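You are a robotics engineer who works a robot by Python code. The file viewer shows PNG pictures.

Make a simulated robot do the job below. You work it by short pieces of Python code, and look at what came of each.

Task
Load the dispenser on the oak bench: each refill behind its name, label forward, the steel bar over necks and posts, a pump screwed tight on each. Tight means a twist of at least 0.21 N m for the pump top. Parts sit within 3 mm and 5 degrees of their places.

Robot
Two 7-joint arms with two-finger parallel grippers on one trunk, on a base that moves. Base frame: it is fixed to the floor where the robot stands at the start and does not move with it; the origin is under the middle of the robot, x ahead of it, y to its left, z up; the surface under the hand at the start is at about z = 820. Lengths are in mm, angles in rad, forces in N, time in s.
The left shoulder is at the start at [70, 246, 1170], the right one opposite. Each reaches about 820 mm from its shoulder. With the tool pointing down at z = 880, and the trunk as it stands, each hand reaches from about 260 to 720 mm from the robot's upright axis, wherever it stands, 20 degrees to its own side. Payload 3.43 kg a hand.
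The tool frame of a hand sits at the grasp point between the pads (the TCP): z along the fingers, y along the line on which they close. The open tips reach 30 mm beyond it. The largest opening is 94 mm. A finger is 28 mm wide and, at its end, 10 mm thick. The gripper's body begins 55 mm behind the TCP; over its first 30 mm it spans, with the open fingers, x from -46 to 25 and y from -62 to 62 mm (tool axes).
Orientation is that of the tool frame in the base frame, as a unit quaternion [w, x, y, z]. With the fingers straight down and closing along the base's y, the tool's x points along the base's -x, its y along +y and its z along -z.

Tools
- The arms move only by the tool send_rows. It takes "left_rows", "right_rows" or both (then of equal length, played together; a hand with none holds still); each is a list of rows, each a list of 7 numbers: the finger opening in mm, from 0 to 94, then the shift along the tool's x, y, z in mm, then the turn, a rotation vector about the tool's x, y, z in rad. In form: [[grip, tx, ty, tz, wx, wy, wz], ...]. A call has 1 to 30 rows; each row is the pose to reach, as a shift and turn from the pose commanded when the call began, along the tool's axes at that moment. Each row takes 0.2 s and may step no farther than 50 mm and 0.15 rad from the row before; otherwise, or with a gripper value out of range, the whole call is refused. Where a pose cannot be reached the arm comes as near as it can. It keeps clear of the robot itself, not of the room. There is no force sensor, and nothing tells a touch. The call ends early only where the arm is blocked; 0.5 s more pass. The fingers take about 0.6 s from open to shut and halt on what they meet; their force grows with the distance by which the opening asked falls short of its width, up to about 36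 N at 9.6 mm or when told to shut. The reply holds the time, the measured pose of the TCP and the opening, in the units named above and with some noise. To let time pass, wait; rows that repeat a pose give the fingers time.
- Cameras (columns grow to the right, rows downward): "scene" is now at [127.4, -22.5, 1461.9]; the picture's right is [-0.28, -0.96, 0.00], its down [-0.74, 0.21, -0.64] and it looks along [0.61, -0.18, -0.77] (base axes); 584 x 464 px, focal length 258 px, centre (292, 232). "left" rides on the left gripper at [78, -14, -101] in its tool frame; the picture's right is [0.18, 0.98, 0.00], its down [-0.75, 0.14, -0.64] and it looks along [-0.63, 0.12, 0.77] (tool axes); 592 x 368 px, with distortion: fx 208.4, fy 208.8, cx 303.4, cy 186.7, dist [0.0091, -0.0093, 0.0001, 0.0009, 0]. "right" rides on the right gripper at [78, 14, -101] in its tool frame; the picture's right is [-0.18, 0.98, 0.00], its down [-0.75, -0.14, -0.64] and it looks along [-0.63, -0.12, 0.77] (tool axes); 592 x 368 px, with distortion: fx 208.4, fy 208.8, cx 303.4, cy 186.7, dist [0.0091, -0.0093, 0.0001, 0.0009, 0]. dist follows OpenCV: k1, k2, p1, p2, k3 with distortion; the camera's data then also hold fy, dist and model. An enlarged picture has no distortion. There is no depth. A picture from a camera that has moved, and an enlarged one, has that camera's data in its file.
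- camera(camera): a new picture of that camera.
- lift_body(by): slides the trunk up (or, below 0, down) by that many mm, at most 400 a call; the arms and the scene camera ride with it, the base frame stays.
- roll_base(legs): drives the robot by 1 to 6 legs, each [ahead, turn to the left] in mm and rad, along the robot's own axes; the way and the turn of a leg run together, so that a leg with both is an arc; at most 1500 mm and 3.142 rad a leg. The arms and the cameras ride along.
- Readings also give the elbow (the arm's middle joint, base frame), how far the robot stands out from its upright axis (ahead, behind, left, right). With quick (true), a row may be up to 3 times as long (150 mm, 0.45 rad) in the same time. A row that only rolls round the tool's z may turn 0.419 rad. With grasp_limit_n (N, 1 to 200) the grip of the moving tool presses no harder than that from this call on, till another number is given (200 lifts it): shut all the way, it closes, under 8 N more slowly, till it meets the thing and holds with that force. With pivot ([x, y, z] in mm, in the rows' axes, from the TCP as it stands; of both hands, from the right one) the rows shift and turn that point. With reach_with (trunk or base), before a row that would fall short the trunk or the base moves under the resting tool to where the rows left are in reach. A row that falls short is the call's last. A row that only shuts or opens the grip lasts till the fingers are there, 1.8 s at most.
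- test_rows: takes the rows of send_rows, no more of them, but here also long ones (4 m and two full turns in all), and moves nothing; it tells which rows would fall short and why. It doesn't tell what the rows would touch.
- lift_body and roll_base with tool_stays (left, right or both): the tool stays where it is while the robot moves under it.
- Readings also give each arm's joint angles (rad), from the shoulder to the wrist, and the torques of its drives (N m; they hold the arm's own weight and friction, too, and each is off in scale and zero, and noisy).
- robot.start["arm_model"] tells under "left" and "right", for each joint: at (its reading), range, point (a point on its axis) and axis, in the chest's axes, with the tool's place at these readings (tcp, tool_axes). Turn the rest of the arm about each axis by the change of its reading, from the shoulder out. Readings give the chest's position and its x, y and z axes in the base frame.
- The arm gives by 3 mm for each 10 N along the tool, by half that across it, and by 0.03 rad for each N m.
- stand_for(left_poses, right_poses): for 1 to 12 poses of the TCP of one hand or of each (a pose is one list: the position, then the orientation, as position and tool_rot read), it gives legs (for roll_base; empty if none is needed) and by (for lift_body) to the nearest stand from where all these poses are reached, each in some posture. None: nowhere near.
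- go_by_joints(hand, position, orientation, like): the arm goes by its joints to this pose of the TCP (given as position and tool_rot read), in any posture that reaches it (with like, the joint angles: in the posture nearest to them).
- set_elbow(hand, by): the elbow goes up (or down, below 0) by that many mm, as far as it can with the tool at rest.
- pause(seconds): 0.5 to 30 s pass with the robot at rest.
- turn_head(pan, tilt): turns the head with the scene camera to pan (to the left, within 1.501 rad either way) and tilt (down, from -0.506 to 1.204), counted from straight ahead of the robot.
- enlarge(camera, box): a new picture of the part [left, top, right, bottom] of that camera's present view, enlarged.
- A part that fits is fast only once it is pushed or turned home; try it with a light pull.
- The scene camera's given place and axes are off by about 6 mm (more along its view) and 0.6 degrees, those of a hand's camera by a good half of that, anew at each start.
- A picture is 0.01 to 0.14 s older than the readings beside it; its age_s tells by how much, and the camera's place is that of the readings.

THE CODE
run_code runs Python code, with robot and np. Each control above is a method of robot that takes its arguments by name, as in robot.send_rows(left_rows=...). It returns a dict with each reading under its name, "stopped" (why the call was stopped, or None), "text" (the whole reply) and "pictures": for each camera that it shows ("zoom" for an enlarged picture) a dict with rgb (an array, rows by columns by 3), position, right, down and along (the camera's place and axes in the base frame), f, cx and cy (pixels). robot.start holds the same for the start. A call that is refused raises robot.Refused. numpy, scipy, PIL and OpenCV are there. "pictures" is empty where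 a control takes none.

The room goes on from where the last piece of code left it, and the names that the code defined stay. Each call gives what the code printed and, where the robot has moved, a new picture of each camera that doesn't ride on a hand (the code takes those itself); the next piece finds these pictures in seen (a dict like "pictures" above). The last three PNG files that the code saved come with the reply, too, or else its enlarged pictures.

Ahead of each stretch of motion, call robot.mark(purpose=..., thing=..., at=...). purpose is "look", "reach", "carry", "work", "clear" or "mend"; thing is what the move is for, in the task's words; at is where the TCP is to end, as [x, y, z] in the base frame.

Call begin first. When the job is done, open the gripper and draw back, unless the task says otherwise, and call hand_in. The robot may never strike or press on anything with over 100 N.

Request:
begin()

```text
The code runs in /workdir/runs/start0.
time_s: 0.0
left_position: [487.4, -32.8, 1223.1]
left_tool_rot: [0.001, 0.0, 1.0, 0.001]
left_grip_width: 93.8
left_joint angles: [2.581, -0.105, 0.805, 1.145, 0.257, -1.845, 1.354]
left_joint torques: [13.75, 7.83, 1.85, -7.65, 0.16, 0.05, 0.09]
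left_elbow: [237.1, 193.8, 1401.6]
right_position: [411.2, -382.0, 1151.4]
right_tool_rot: [0.0, -0.001, 1.0, 0.0]
right_grip_width: 94.0
right_joint angles: [2.96, -0.195, -0.527, 1.932, 0.672, -1.374, -0.227]
right_joint torques: [9.39, -1.88, -2.65, -5.36, 0.17, 0.17, -0.05]
right_elbow: [148.5, -205.9, 1451.0]
trunk travel left (down, up): [-750.0, 90.0]
robot x, y, heading: [-1.0, 0.1, -0.005]
stands out: [540.0, 272.0, 309.0, 444.0]
chest position: [-0.3, -1.6, 1170.1]
chest axes: [[1.0, 0.0, -0.0001], [0.0, 1.0, 0.0001], [0.0001, -0.0001, 1.0]]
head pan, tilt: [-0.283, 0.876]
at 0 s; pictures: scene
```

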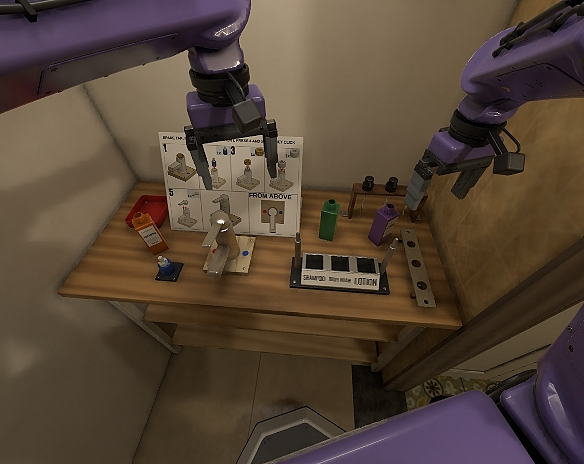

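```python
import json
from PIL import Image
print({k:(v if k!='pictures' else None) for k,v in robot.start.items() if k not in('text',)})
def save(p,name,scale=1):
    im=Image.fromarray(np.asarray(p['rgb']).astype(np.uint8))
    if scale!=1: im=im.resize((int(im.width*scale),int(im.height*scale)),Image.LANCZOS)
    im.save(name)
Z={}
for n,box in dict(a=[270,160,450,320],b=[110,120,320,300]).items():
    r=robot.enlarge(camera='scene',box=box)
    p=r['pictures']['zoom'];Z[n]=p
    print({k:(v if k!='rgb' else v.shape) for k,v in p.items()})
    save(p,n+'.png')
```

```text
{'stopped': None, 'time_s': 0.0, 'left_position': [487.4, -32.8, 1223.1], 'left_tool_rot': [0.001, 0.0, 1.0, 0.001], 'left_grip_width': 93.8, 'left_joint angles': [2.581, -0.105, 0.805, 1.145, 0.257, -1.845, 1.354], 'left_joint torques': [13.75, 7.83, 1.85, -7.65, 0.16, 0.05, 0.09], 'left_elbow': [237.1, 193.8, 1401.6], 'right_position': [411.2, -382.0, 1151.4], 'right_tool_rot': [0.0, -0.001, 1.0, 0.0], 'right_grip_width': 94.0, 'right_joint angles': [2.96, -0.195, -0.527, 1.932, 0.672, -1.374, -0.227], 'right_joint torques': [9.39, -1.88, -2.65, -5.36, 0.17, 0.17, -0.05], 'right_elbow': [148.5, -205.9, 1451.0], 'trunk travel left (down, up)': [-750.0, 90.0], 'robot x, y, heading': [-1.0, 0.1, -0.005], 'stands out': [540.0, 272.0, 309.0, 444.0], 'chest position': [-0.3, -1.6, 1170.1], 'chest axes': [[1.0, 0.0, -0.0001], [0.0, 1.0, 0.0001], [0.0001, -0.0001, 1.0]], 'head pan, tilt': [-0.283, 0.876], 'pictures': None, 'arm_model': {'left': {'at': [2.58134, -0.10507, 0.8039, 1.14459, 0.25621, -1.84551, 1.35368], 'range': [[-1.15192, 2.96706], [-0.40143, 2.56563], [-2.56563, 2.56563], [0.03491, 2.51327], [-2.86234, 2.86234], [-2.86234, 2.86234], [-3.00197, 3.00197]], 'point': [[69.9, 177.1, 0.0], [69.9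, 246.3, 0.0], [115.8, 237.2, 73.2], [239.2, 194.8, 231.1], [323.5, 126.3, 254.3], [486.6, -31.9, 243.9], [486.7, -31.9, 188.9]], 'axis': [[0.0, -1.0, 0.0001], [-0.8472, 0.0, 0.5313], [-0.5284, 0.1048, -0.8425], [0.6486, 0.6901, -0.321], [-0.7172, 0.6953, 0.0456], [-0.8462, -0.1863, 0.4993], [-0.0012, 0.0005, 1.0]], 'slides': [False, False, False, False, False, False, False], 'tcp': [486.8, -31.9, 53.9], 'tool_axes': [[-1.0, 0.0001, -0.0012], [0.0001, 1.0, -0.0005], [0.0012, -0.0005, -1.0]]}, 'right': {'at': [2.96008, -0.19565, -0.52674, 1.93173, 0.67213, -1.37375, -0.22619], 'range': [[-1.15192, 2.96706], [-0.40143, 2.56563], [-2.56563, 2.56563], [0.03491, 2.51327], [-2.86234, 2.86234], [-2.86234, 2.86234], [-3.00197, 3.00197]], 'point': [[69.9, -177.0, 0.0], [69.9, -246.2, 0.1], [85.3, -229.3, 83.9], [146.9, -204.5, 277.6], [241.1, -261.0, 261.3], [411.6, -381.6, 171.1], [411.6, -381.6, 116.1]], 'axis': [[0.0, -1.0, 0.0001], [0.9836, 0.0, -0.1805], [0.177, 0.1944, 0.9648], [0.4641, 0.848, -0.256], [0.7495, -0.53, -0.3968], [-0.1942, -0.8438, -0.5002], [0.0002, 0.0, -1.0]], 'slides': [False, False, False, False, False, False, False], 'tcp': [411.6, -381.6, -18.9], 'tool_axes': [[-1.0, 0.0001, -0.0002], [0.0001, 1.0, 0.0], [0.0002, 0.0, -1.0]]}}}
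{'position': array([ 127.4,  -22.5, 1461.9]), 'right': array([-0.2789, -0.9603,  0.    ]), 'down': array([-0.7382,  0.2144, -0.6396]), 'along': array([ 0.6143, -0.1784, -0.7687]), 'f': 747.3, 'cx': 94.8, 'cy': 208.8, 'age_s': 0.083, 'rgb': (464, 584, 3)}
{'position': array([ 127.4,  -22.5, 1461.9]), 'right': array([-0.2789, -0.9603,  0.    ]), 'down': array([-0.7382,  0.2144, -0.6396]), 'along': array([ 0.6143, -0.1784, -0.7687]), 'f': 664.3, 'cx': 490.5, 'cy': 288.7, 'age_s': 0.083, 'rgb': (464, 584, 3)}
at 0 s; pictures: a.png, b.png
```

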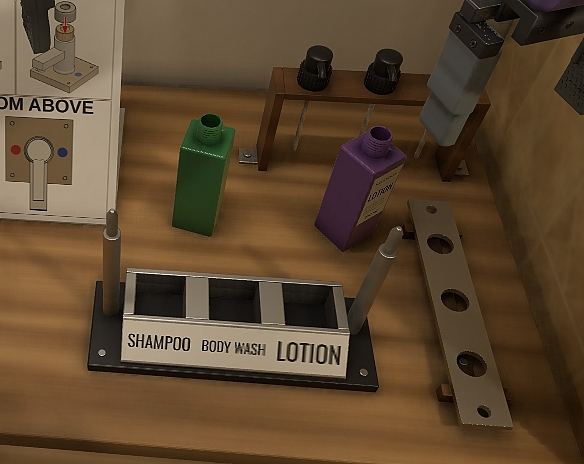

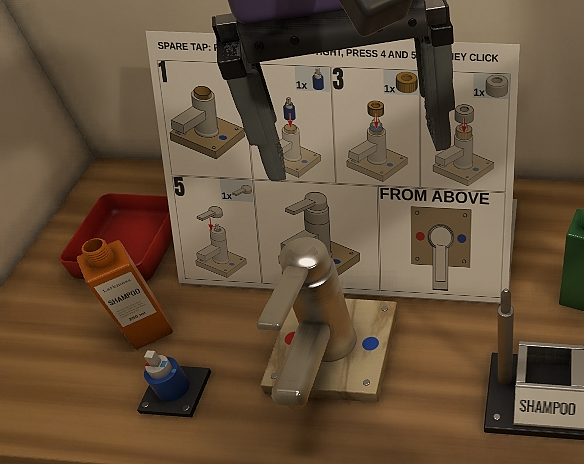

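```python
P0={}
for c in ['left','right','scene']:
    r=robot.camera(camera=c)
    p=r['pictures'][c];P0[c]=p
    print({k:(v if k!='rgb' else v.shape) for k,v in p.items()})
    save(p,c+'.png',2)
```

```text
{'position': array([ 409.6,  -46.2, 1323.8]), 'right': array([-1.849e-01,  9.827e-01, -4.000e-04]), 'down': array([0.7523, 0.1417, 0.6433]), 'along': array([ 0.6322,  0.1187, -0.7656]), 'f': 208.4, 'cx': 303.4, 'cy': 186.7, 'fy': 208.8, 'dist': array([ 0.0091, -0.0093,  0.0001,  0.0009,  0.    ]), 'model': 'radial', 'age_s': 0.076, 'rgb': (368, 592, 3)}
{'position': array([ 334.2, -367.7, 1251.1]), 'right': array([ 1.855e-01,  9.826e-01, -1.000e-04]), 'down': array([ 0.7534, -0.1422,  0.642 ]), 'along': array([ 0.6308, -0.1191, -0.7667]), 'f': 208.4, 'cx': 303.4, 'cy': 186.7, 'fy': 208.8, 'dist': array([ 0.0091, -0.0093,  0.0001,  0.0009,  0.    ]), 'model': 'radial', 'age_s': 0.094, 'rgb': (368, 592, 3)}
{'position': array([ 127.4,  -22.5, 1461.9]), 'right': array([-0.2789, -0.9603,  0.    ]), 'down': array([-0.7382,  0.2144, -0.6396]), 'along': array([ 0.6143, -0.1784, -0.7687]), 'f': 257.7, 'cx': 292.0, 'cy': 232.0, 'age_s': 0.083, 'rgb': (464, 584, 3)}
at 0 s; pictures: left.png, right.png, scene.png
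```

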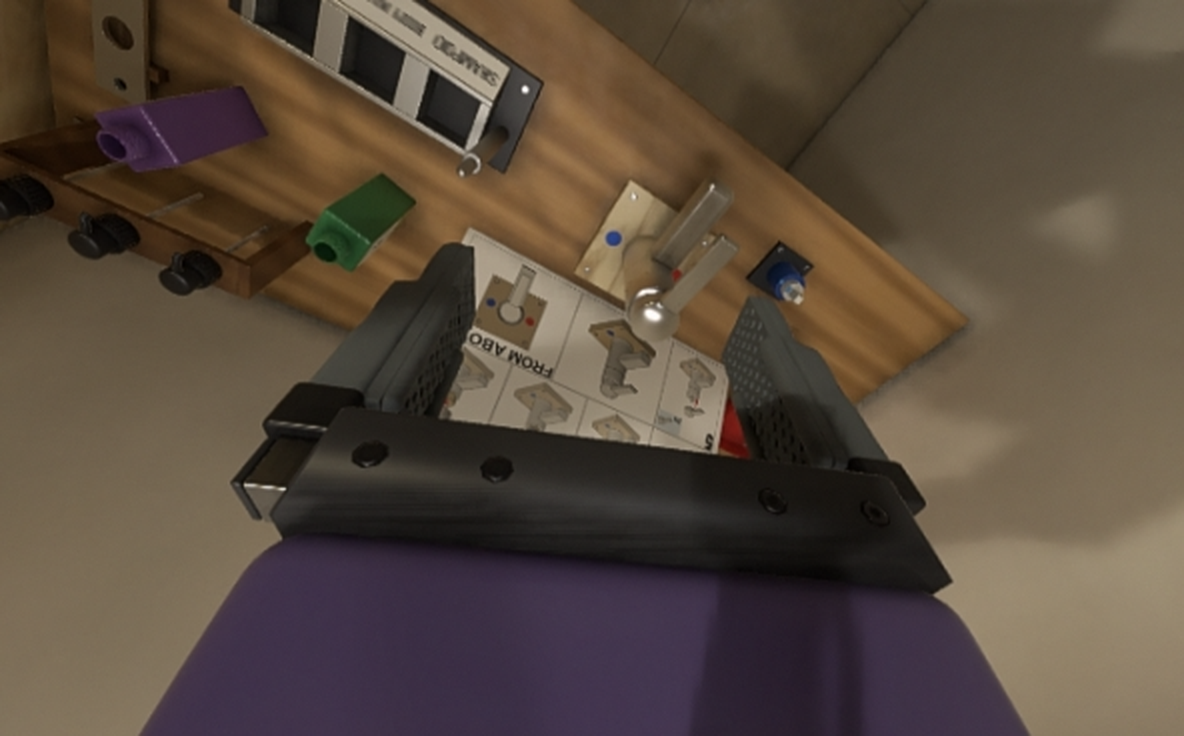

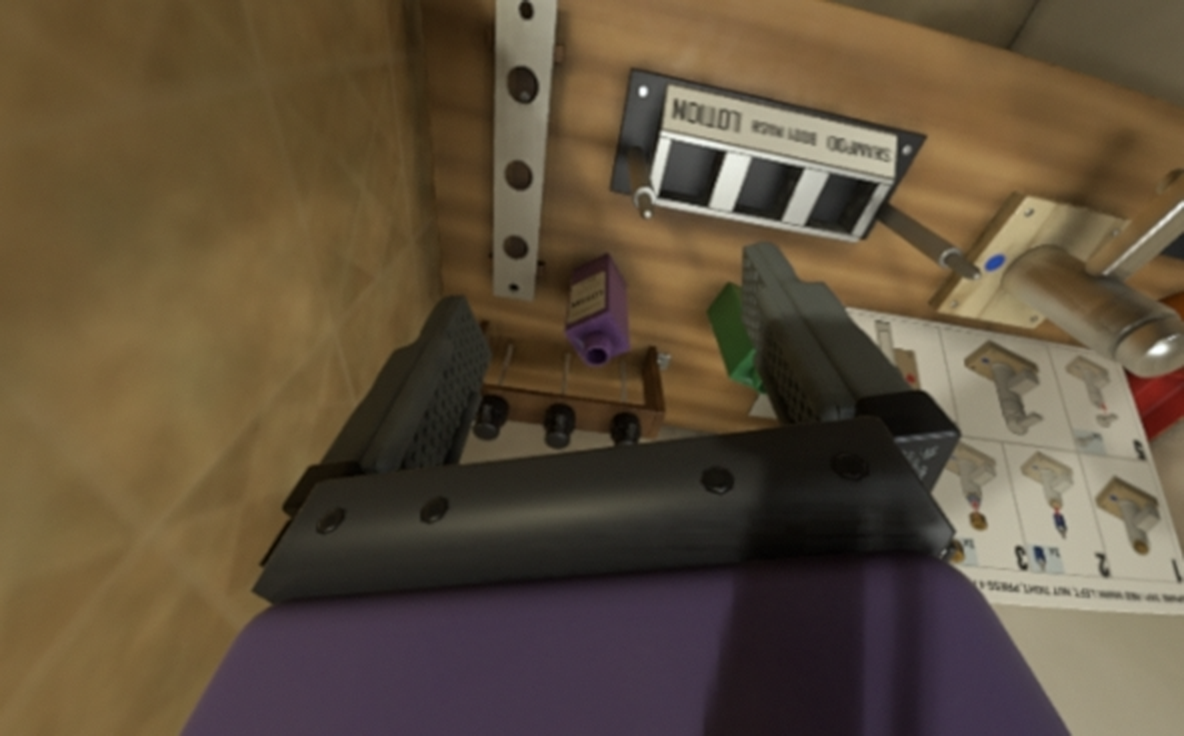

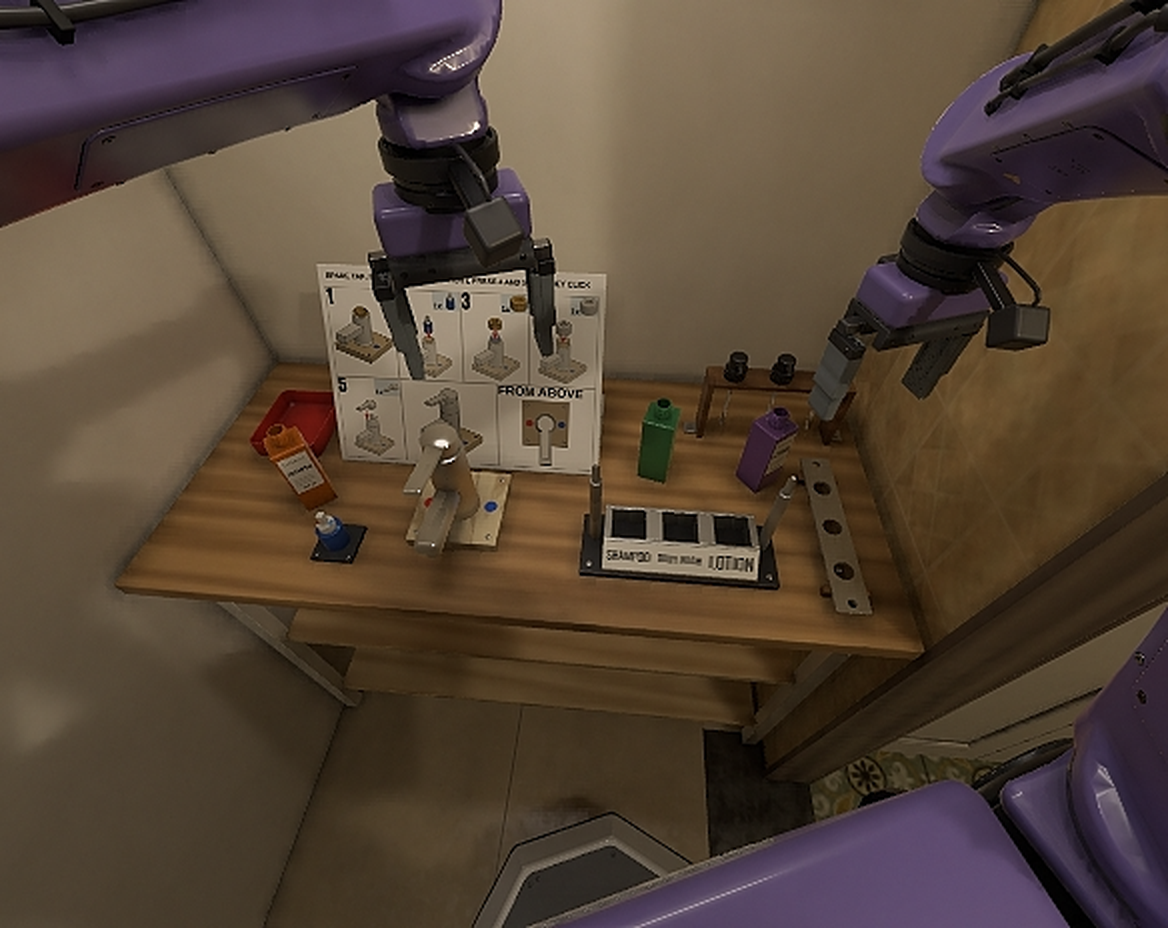

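```python
import cv2
from scipy.spatial.transform import Rotation as Rot
from scipy.optimize import least_squares
from PIL import ImageDraw
def ray(p,u,v):
    fy=p.get('fy',p['f'])
    if 'dist' in p and p['dist'] is not None:
        K=np.array([[p['f'],0,p['cx']],[0,fy,p['cy']],[0,0,1]])
        x,y=cv2.undistortPoints(np.array([[[u,v]]],float),K,np.array(p['dist']))[0,0]
    else:
        x=(u-p['cx'])/p['f'];y=(v-p['cy'])/fy
    d=x*np.array(p['right'])+y*np.array(p['down'])+np.array(p['along'])
    return np.array(p['position'],float),d/np.linalg.norm(d)
def proj(p,X):
    X=np.atleast_2d(np.array(X,float))-np.array(p['position'])
    M=np.array([p['right'],p['down'],p['along']]).T
    c=np.linalg.solve(M,X.T).T
    x=c[:,0]/c[:,2];y=c[:,1]/c[:,2]
    if 'dist' in p and p['dist'] is not None:
        k1,k2,p1,p2,k3=p['dist'];r2=x*x+y*y
        q=1+k1*r2+k2*r2**2+k3*r2**3
        x,y=x*q+2*p1*x*y+p2*(r2+2*x*x),y*q+p1*(r2+2*y*y)+2*p2*x*y
    return np.stack([x*p['f']+p['cx'],y*p.get('fy',p['f'])+p['cy']],1)
def onz(p,u,v,z):
    o,d=ray(p,u,v);return o+d*(z-o[2])/d[2]
def tri(obs):
    A=np.zeros((3,3));b=np.zeros(3);rs=[]
    for p,u,v in obs:
        o,d=ray(p,u,v);M=np.eye(3)-np.outer(d,d);A+=M;b+=M@o;rs.append((o,M))
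    X=np.linalg.solve(A,b)
    return X.round(1),[round(float(np.linalg.norm(M@(X-o))),1) for o,M in rs]
def zoom(cam,box,name,scale=2,grid=True):
    p=robot.enlarge(camera=cam,box=[float(b) for b in box])['pictures']['zoom'];Z[name]=p
    show(p,name,scale,grid);return p
def show(p,name,scale=2,grid=True,pts=None,lines=None,gamma=0.75):
    a=(np.asarray(p['rgb'])/255.)**gamma*255
    im=Image.fromarray(a.astype(np.uint8));im=im.resize((int(im.width*scale),int(im.height*scale)),Image.BICUBIC)
    d=ImageDraw.Draw(im)
    if grid:
        for u in range(0,p['rgb'].shape[1],50):
            d.line([((u+.5)*scale,0),((u+.5)*scale,8)],fill=(0,255,255));d.text((u*scale+3,8),str(u),fill=(0,255,255))
        for v in range(0,p['rgb'].shape[0],50):
            d.line([(0,(v+.5)*scale),(8,(v+.5)*scale)],fill=(0,255,255));d.text((10,v*scale-4),str(v),fill=(0,255,255))
    if pts is not None:
        for u,v in proj(p,pts):
            u=(u+.5)*scale;v=(v+.5)*scale
            d.line([(u-4,v),(u+4,v)],fill=(255,0,0));d.line([(u,v-4),(u,v+4)],fill=(255,0,0))
    if lines is not None:
        for L in lines:
            q=(proj(p,L)+.5)*scale
            d.line([tuple(x) for x in q],fill=(0,255,0),width=1)
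    im.save(name+'.png')
zoom('scene',[283,215,403,310],'s_disp')
zoom('right',[295,15,505,150],'r_disp')
zoom('left',[100,0,290,110],'l_disp')
```

```text
at 0 s; pictures: s_disp.png, r_disp.png, l_disp.png
```

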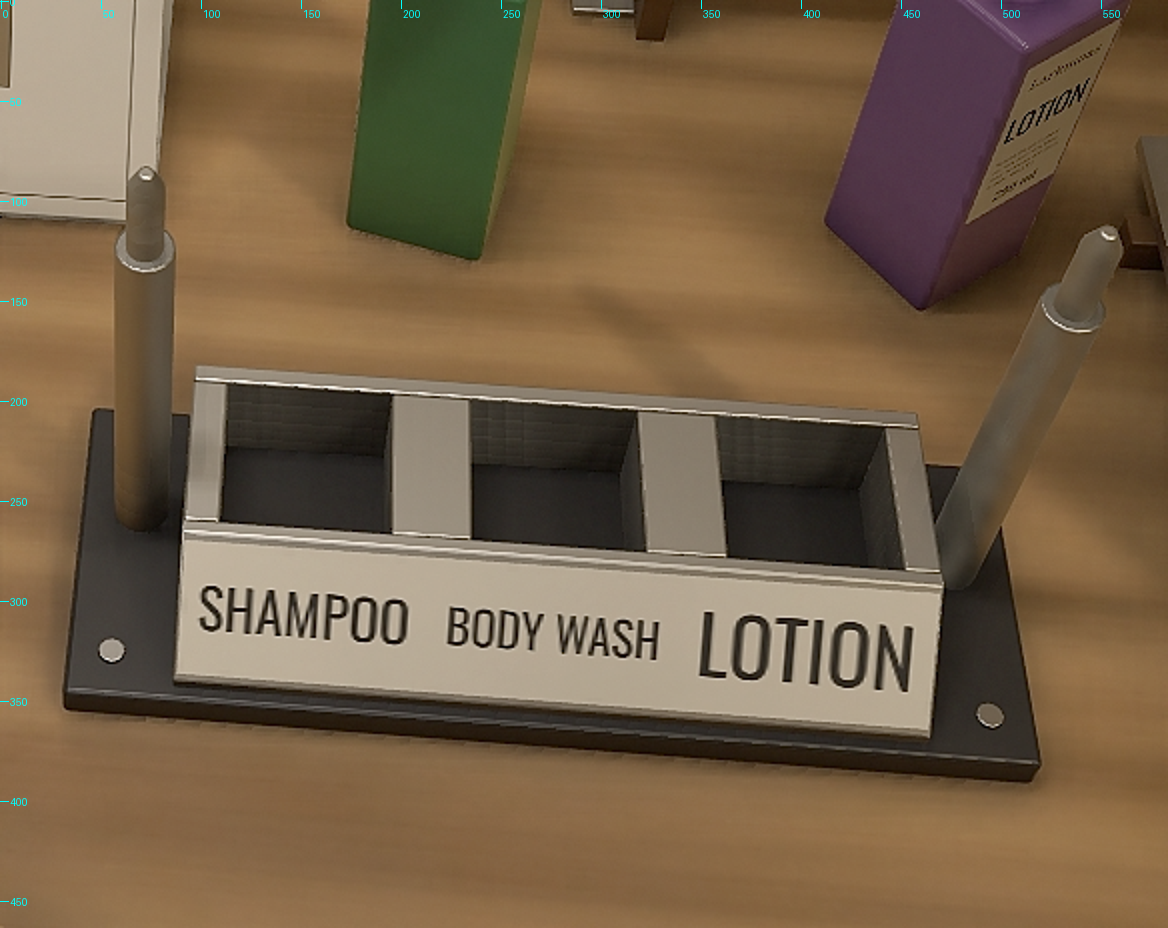

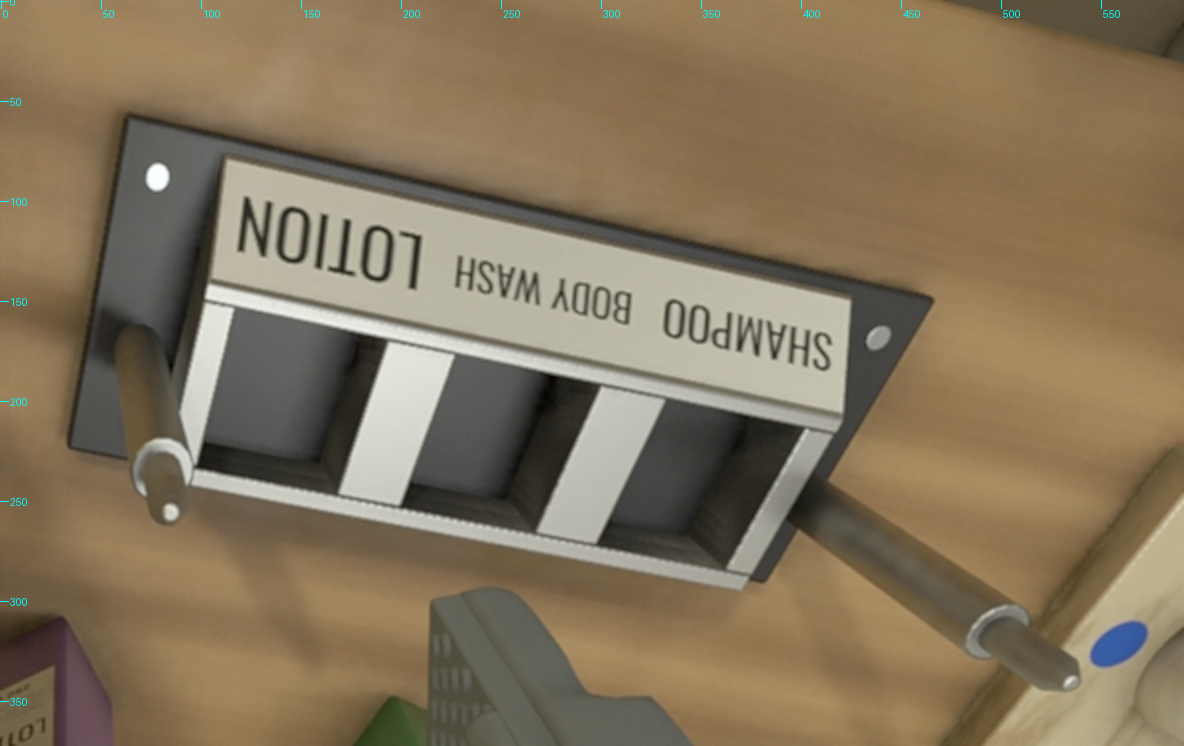

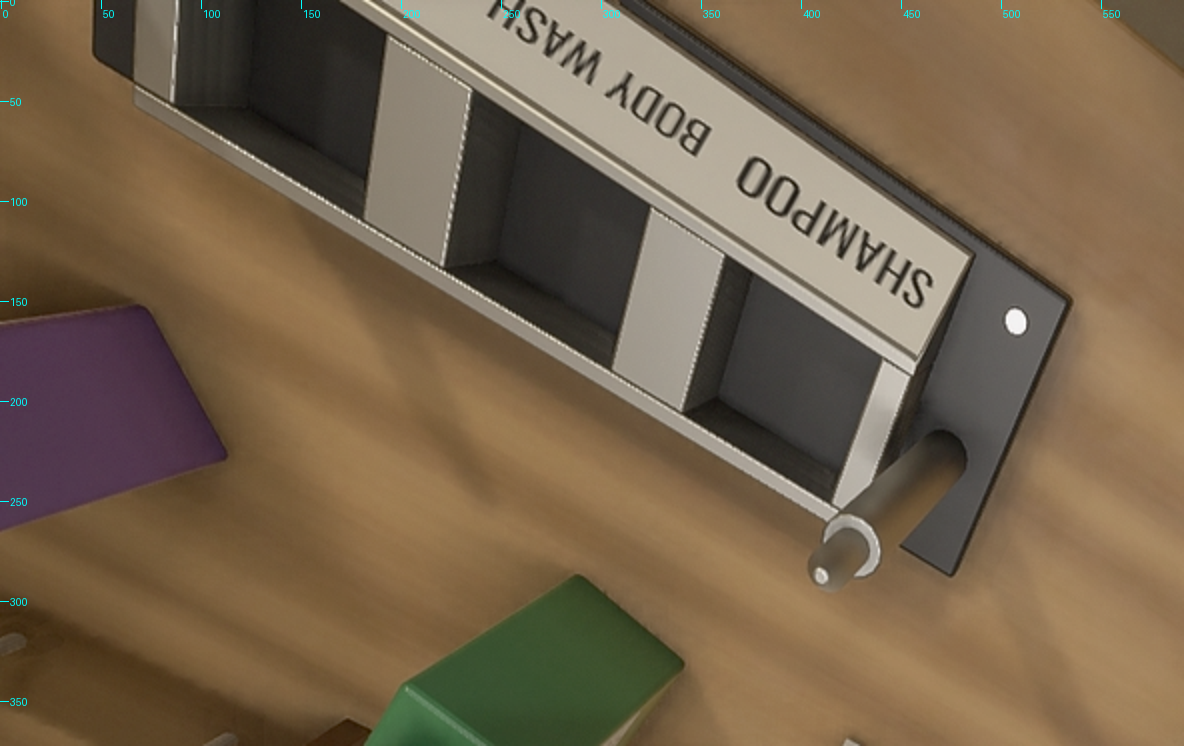

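```python
def O(n,U,V,s=2): return (Z[n],U/s-.5,V/s-.5)
F={
'screwL':[O('s_disp',111.5,650),O('r_disp',878,337),O('l_disp',1016,321)],
'screwR':[O('s_disp',989,715),O('r_disp',157,177)],
'tipL':[O('s_disp',146,173),O('r_disp',1072,682),O('l_disp',821,575)],
'tipR':[O('s_disp',1108,232),O('r_disp',171,512)],
'shL':[O('s_disp',145.5,249),O('r_disp',997,631),O('l_disp',852,546)],
'shR':[O('s_disp',1073,307),O('r_disp',162,468)],
'p1BL':[O('s_disp',226,383),O('r_disp',727,569),O('l_disp',832,502)],
'p1BR':[O('s_disp',392,394),O('r_disp',597,543),O('l_disp',683,411)],
'p1FR':[O('s_disp',392,531),O('r_disp',665,399),O('l_disp',724,254)],
'p1FL':[O('s_disp',219,520),O('r_disp',806,428),O('l_disp',884,361)],
'p2BL':[O('s_disp',470,401),O('r_disp',537,531),O('l_disp',612,369)],
'p2BR':[O('s_disp',638,412),O('r_disp',402,505),O('l_disp',443,265)],
'p2FR':[O('s_disp',647,550),O('r_disp',454,354),O('l_disp',471,89)],
'p2FL':[O('s_disp',471,537),O('r_disp',601,386),O('l_disp',651,207)],
'p3BL':[O('s_disp',716,418),O('r_disp',338,493),O('l_disp',364,219)],
'p3BR':[O('s_disp',885,428),O('r_disp',196,467),O('l_disp',174,103)],
'p3FR':[O('s_disp',906,568),O('r_disp',234,308)],
'p3FL':[O('s_disp',727,556),O('r_disp',388,341),O('l_disp',387,34)],
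}
for k,o in F.items(): print(k,tri(o), tri(o[1:]) if len(o)>2 else '')
zoom('scene',[310,170,430,265],'s_bot')
zoom('right',[215,110,405,230],'r_bot')
zoom('left',[0,25,220,165],'l_bot')
```

```text
screwL (array([ 469.3, -120.2,  828.2]), [9.6, 4.0, 6.2]) (array([ 473. , -116.3,  828.5]), [1.4, 1.4])
screwR (array([ 376.8, -349.3,  834.9]), [5.8, 5.8]) 
tipL (array([ 512. , -142.4,  983.4]), [8.0, 3.6, 5.1]) (array([ 515.4, -138.8,  984. ]), [0.4, 0.4])
tipR (array([ 422.9, -361.3,  989.3]), [4.8, 4.8]) 
shL (array([ 512.2, -142.4,  952.8]), [8.6, 3.7, 5.4]) (array([ 515.8, -138.7,  953.4]), [0.6, 0.6])
shR (array([ 422.5, -361.3,  959.6]), [4.9, 4.9]) 
p1BL (array([ 526. , -171.8,  861.4]), [9.3, 3.9, 5.9]) (array([ 529.9, -167.9,  861.1]), [0.8, 0.8])
p1BR (array([ 508.7, -216.9,  860.7]), [9.1, 3.9, 5.6]) (array([ 512.3, -213.2,  860.4]), [0.9, 0.9])
p1FR (array([ 465.2, -200.8,  860.4]), [8.8, 4.0, 5.4]) (array([ 468.6, -197.2,  860.5]), [1.0, 1.0])
p1FL (array([ 482.8, -155.1,  860.5]), [9.6, 4.0, 6.4]) (array([ 486.6, -151. ,  860.3]), [1.4, 1.4])
p2BL (array([ 500.9, -237.6,  860.1]), [9.6, 4.3, 6.0]) (array([ 504.7, -233.7,  859.9]), [1.1, 1.1])
p2BR (array([ 483.4, -282.9,  859.8]), [9.3, 4.5, 5.4]) (array([ 486.9, -279.2,  860. ]), [0.9, 0.9])
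p2FR (array([ 440.2, -266.9,  858.6]), [8.8, 4.2, 5.3]) (array([ 443.4, -263.2,  858.9]), [1.2, 1.2])
p2FL (array([ 457.8, -221.1,  859.6]), [9.2, 4.2, 5.6]) (array([ 461.2, -217.2,  859.5]), [1.1, 1.1])
p3BL (array([ 476.1, -304. ,  858.3]), [9.7, 4.7, 5.7]) (array([ 479.7, -300. ,  858.4]), [1.1, 1.1])
p3BR (array([ 459.2, -349.8,  857. ]), [9.2, 4.8, 5.0]) (array([ 462.4, -346. ,  857.5]), [0.8, 0.8])
p3FR (array([ 409.3, -332.4,  869. ]), [5.6, 5.6]) 
p3FL (array([ 432.5, -287.2,  858.2]), [9.2, 4.5, 5.3]) (array([ 435.8, -283.4,  858.6]), [1.1, 1.1])
at 0 s; pictures: s_bot.png, r_bot.png, l_bot.png
```

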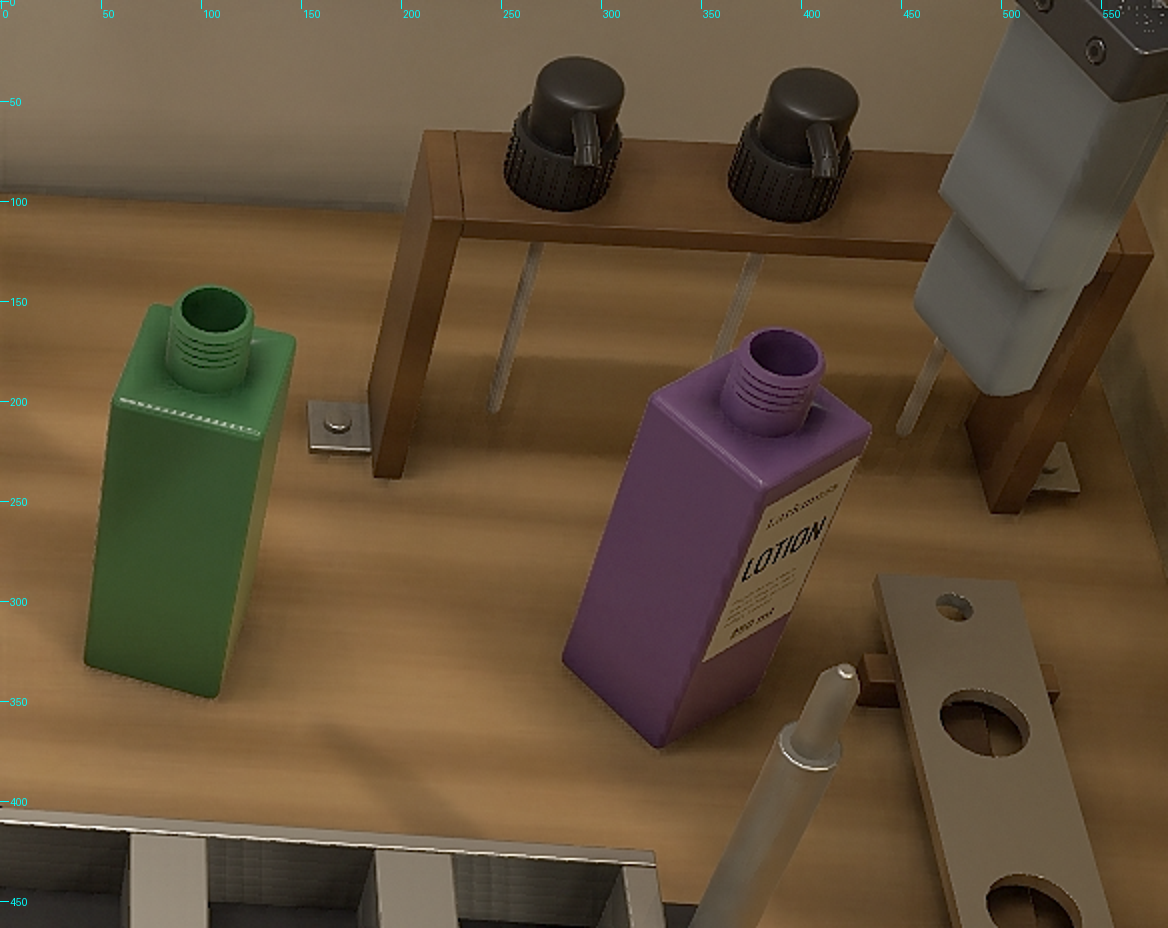

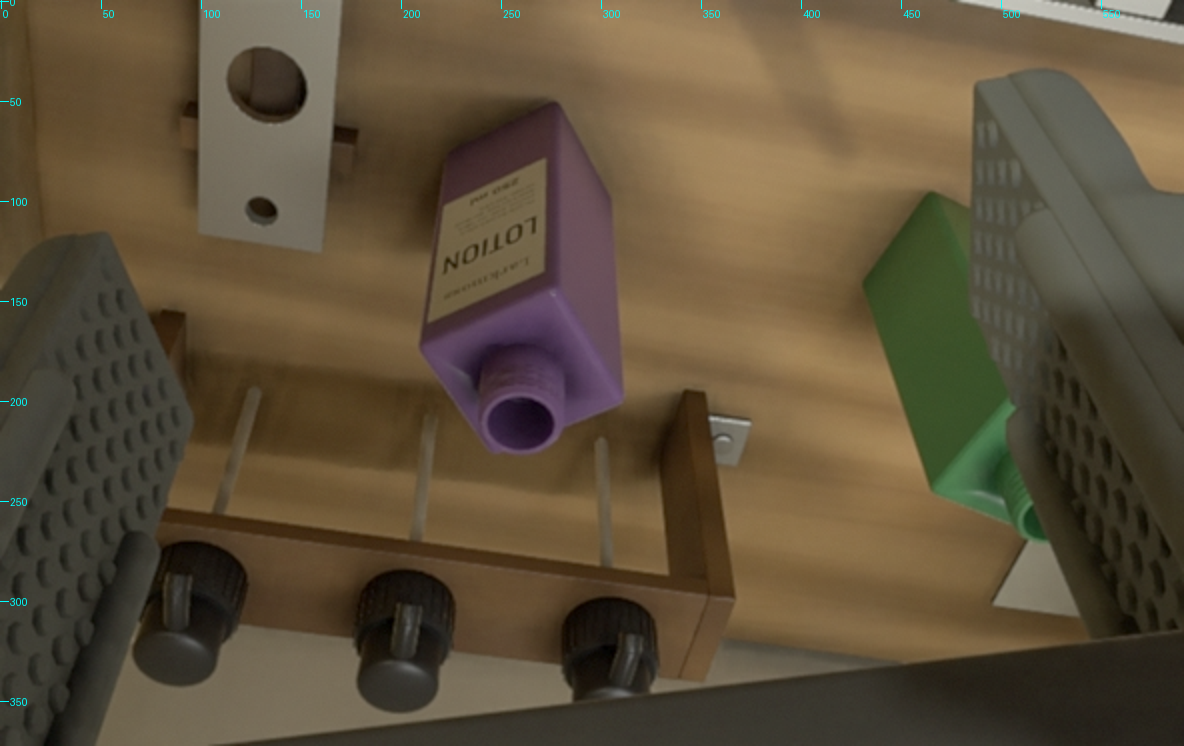

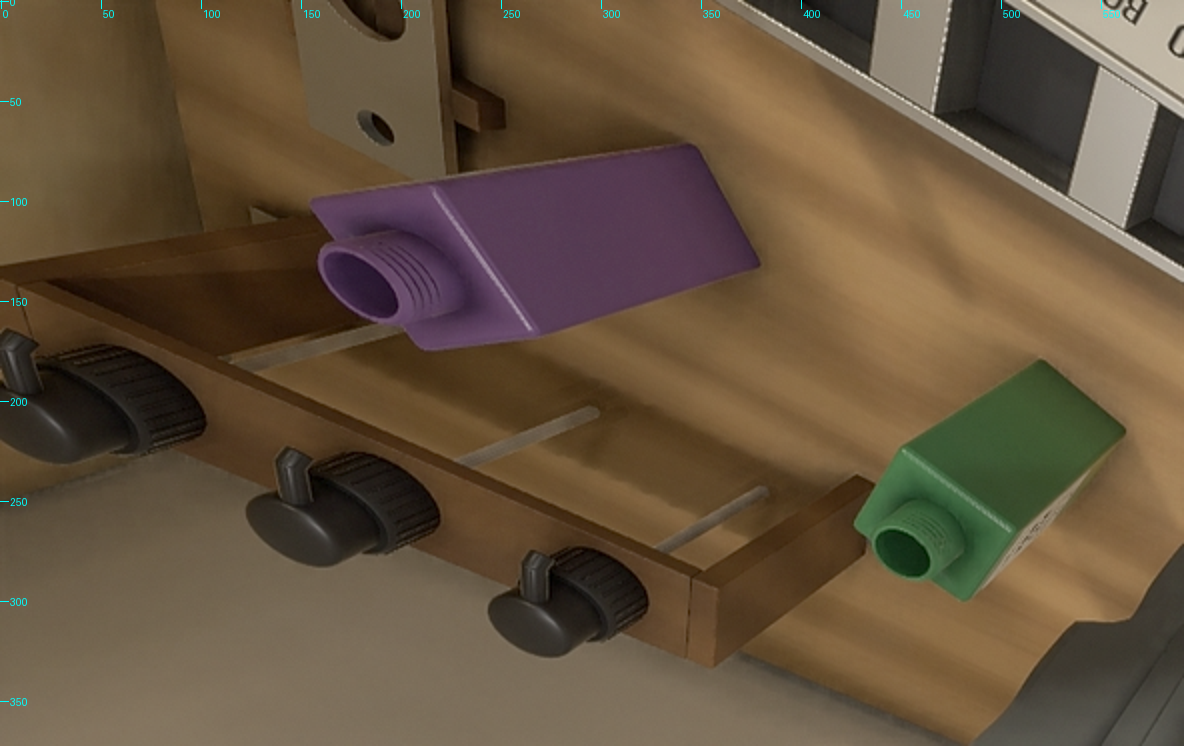

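```python
zoom('left',[145,80,215,140],'l_green')
zoom('scene',[115,190,200,290],'s_sh')
zoom('scene',[370,220,470,320],'s_bar')
```

```text
at 0 s; pictures: l_green.png, s_sh.png, s_bar.png
```

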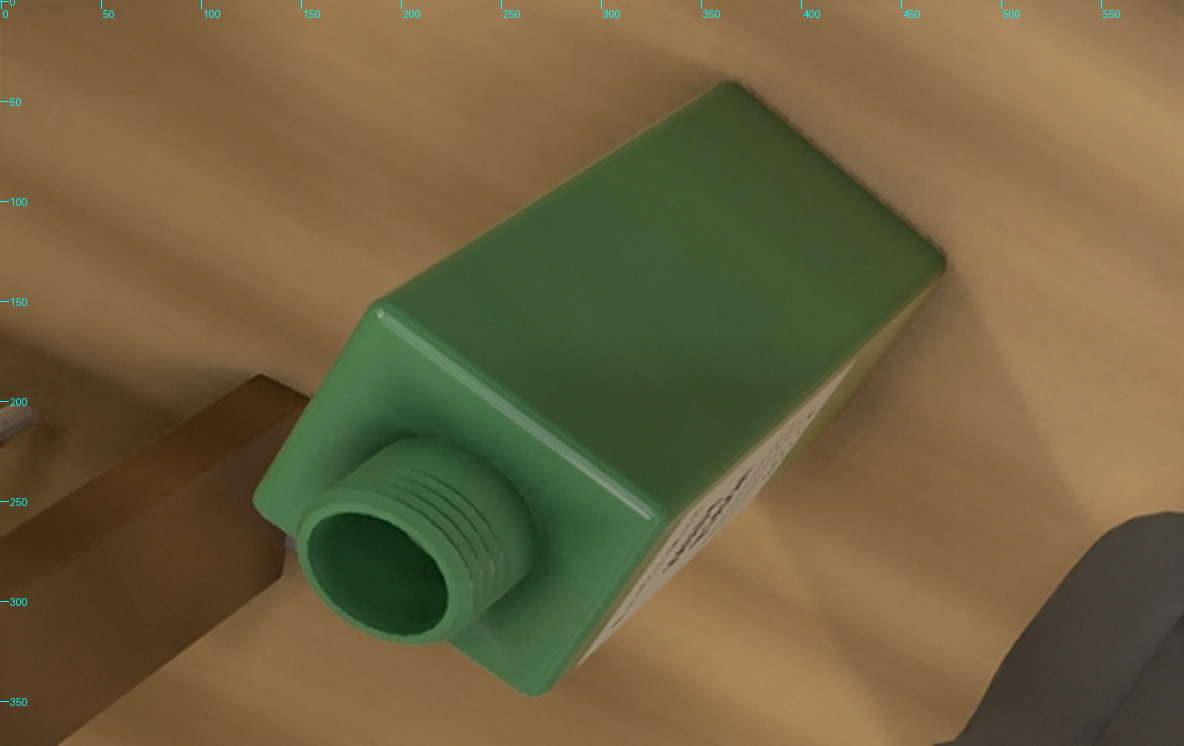

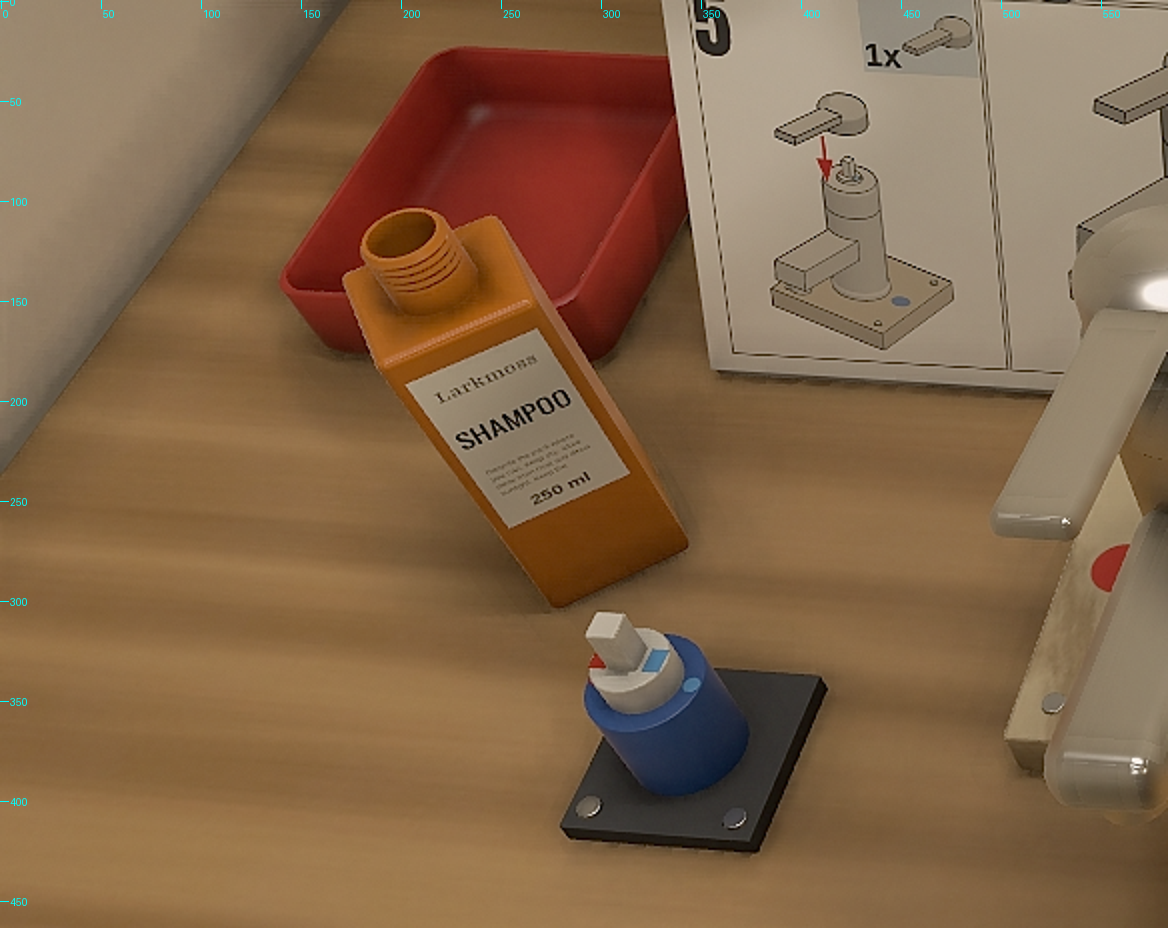

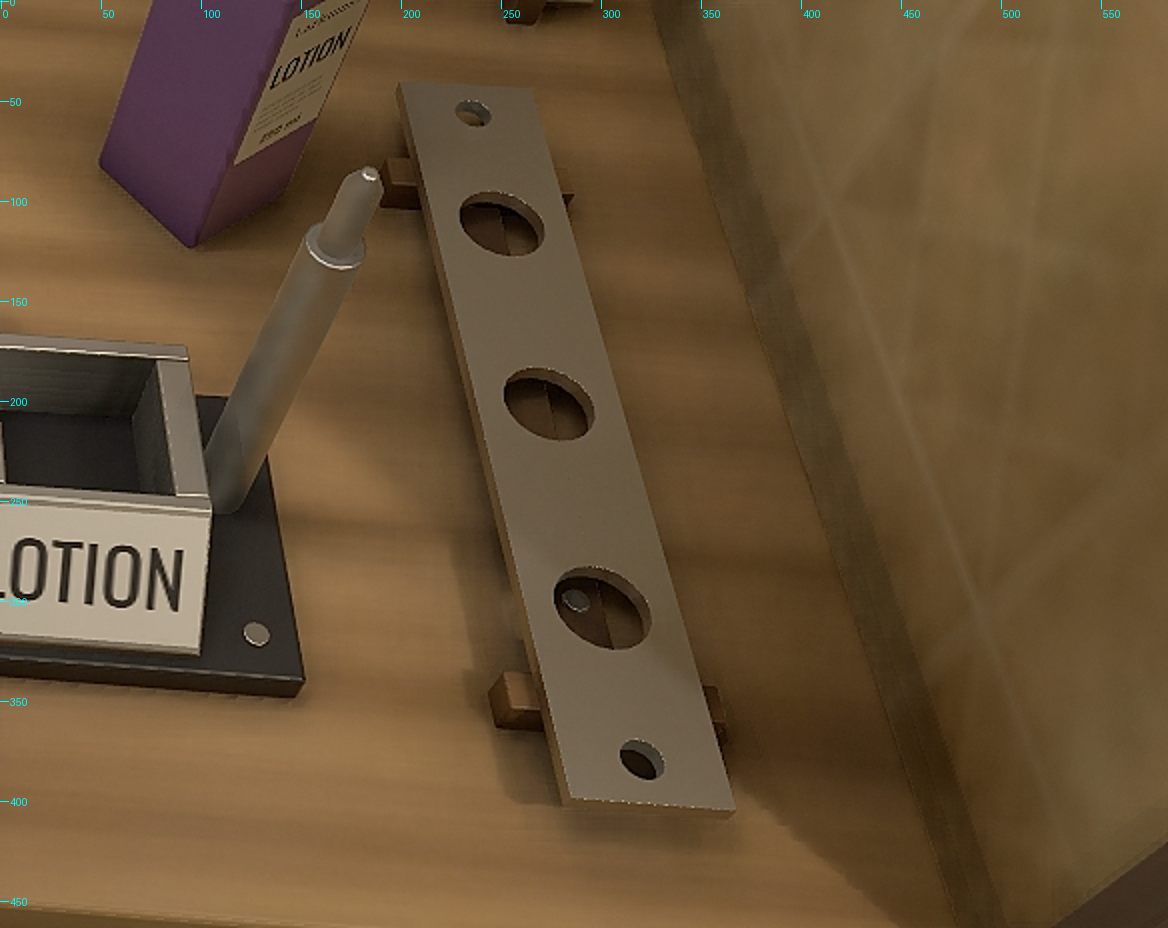

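```python
zoom('right',[190,0,350,160],'r_bar')
zoom('scene',[130,280,470,400],'s_low')
zoom('left',[270,70,500,240],'l_tap')
```

```text
at 0 s; pictures: r_bar.png, s_low.png, l_tap.png
```

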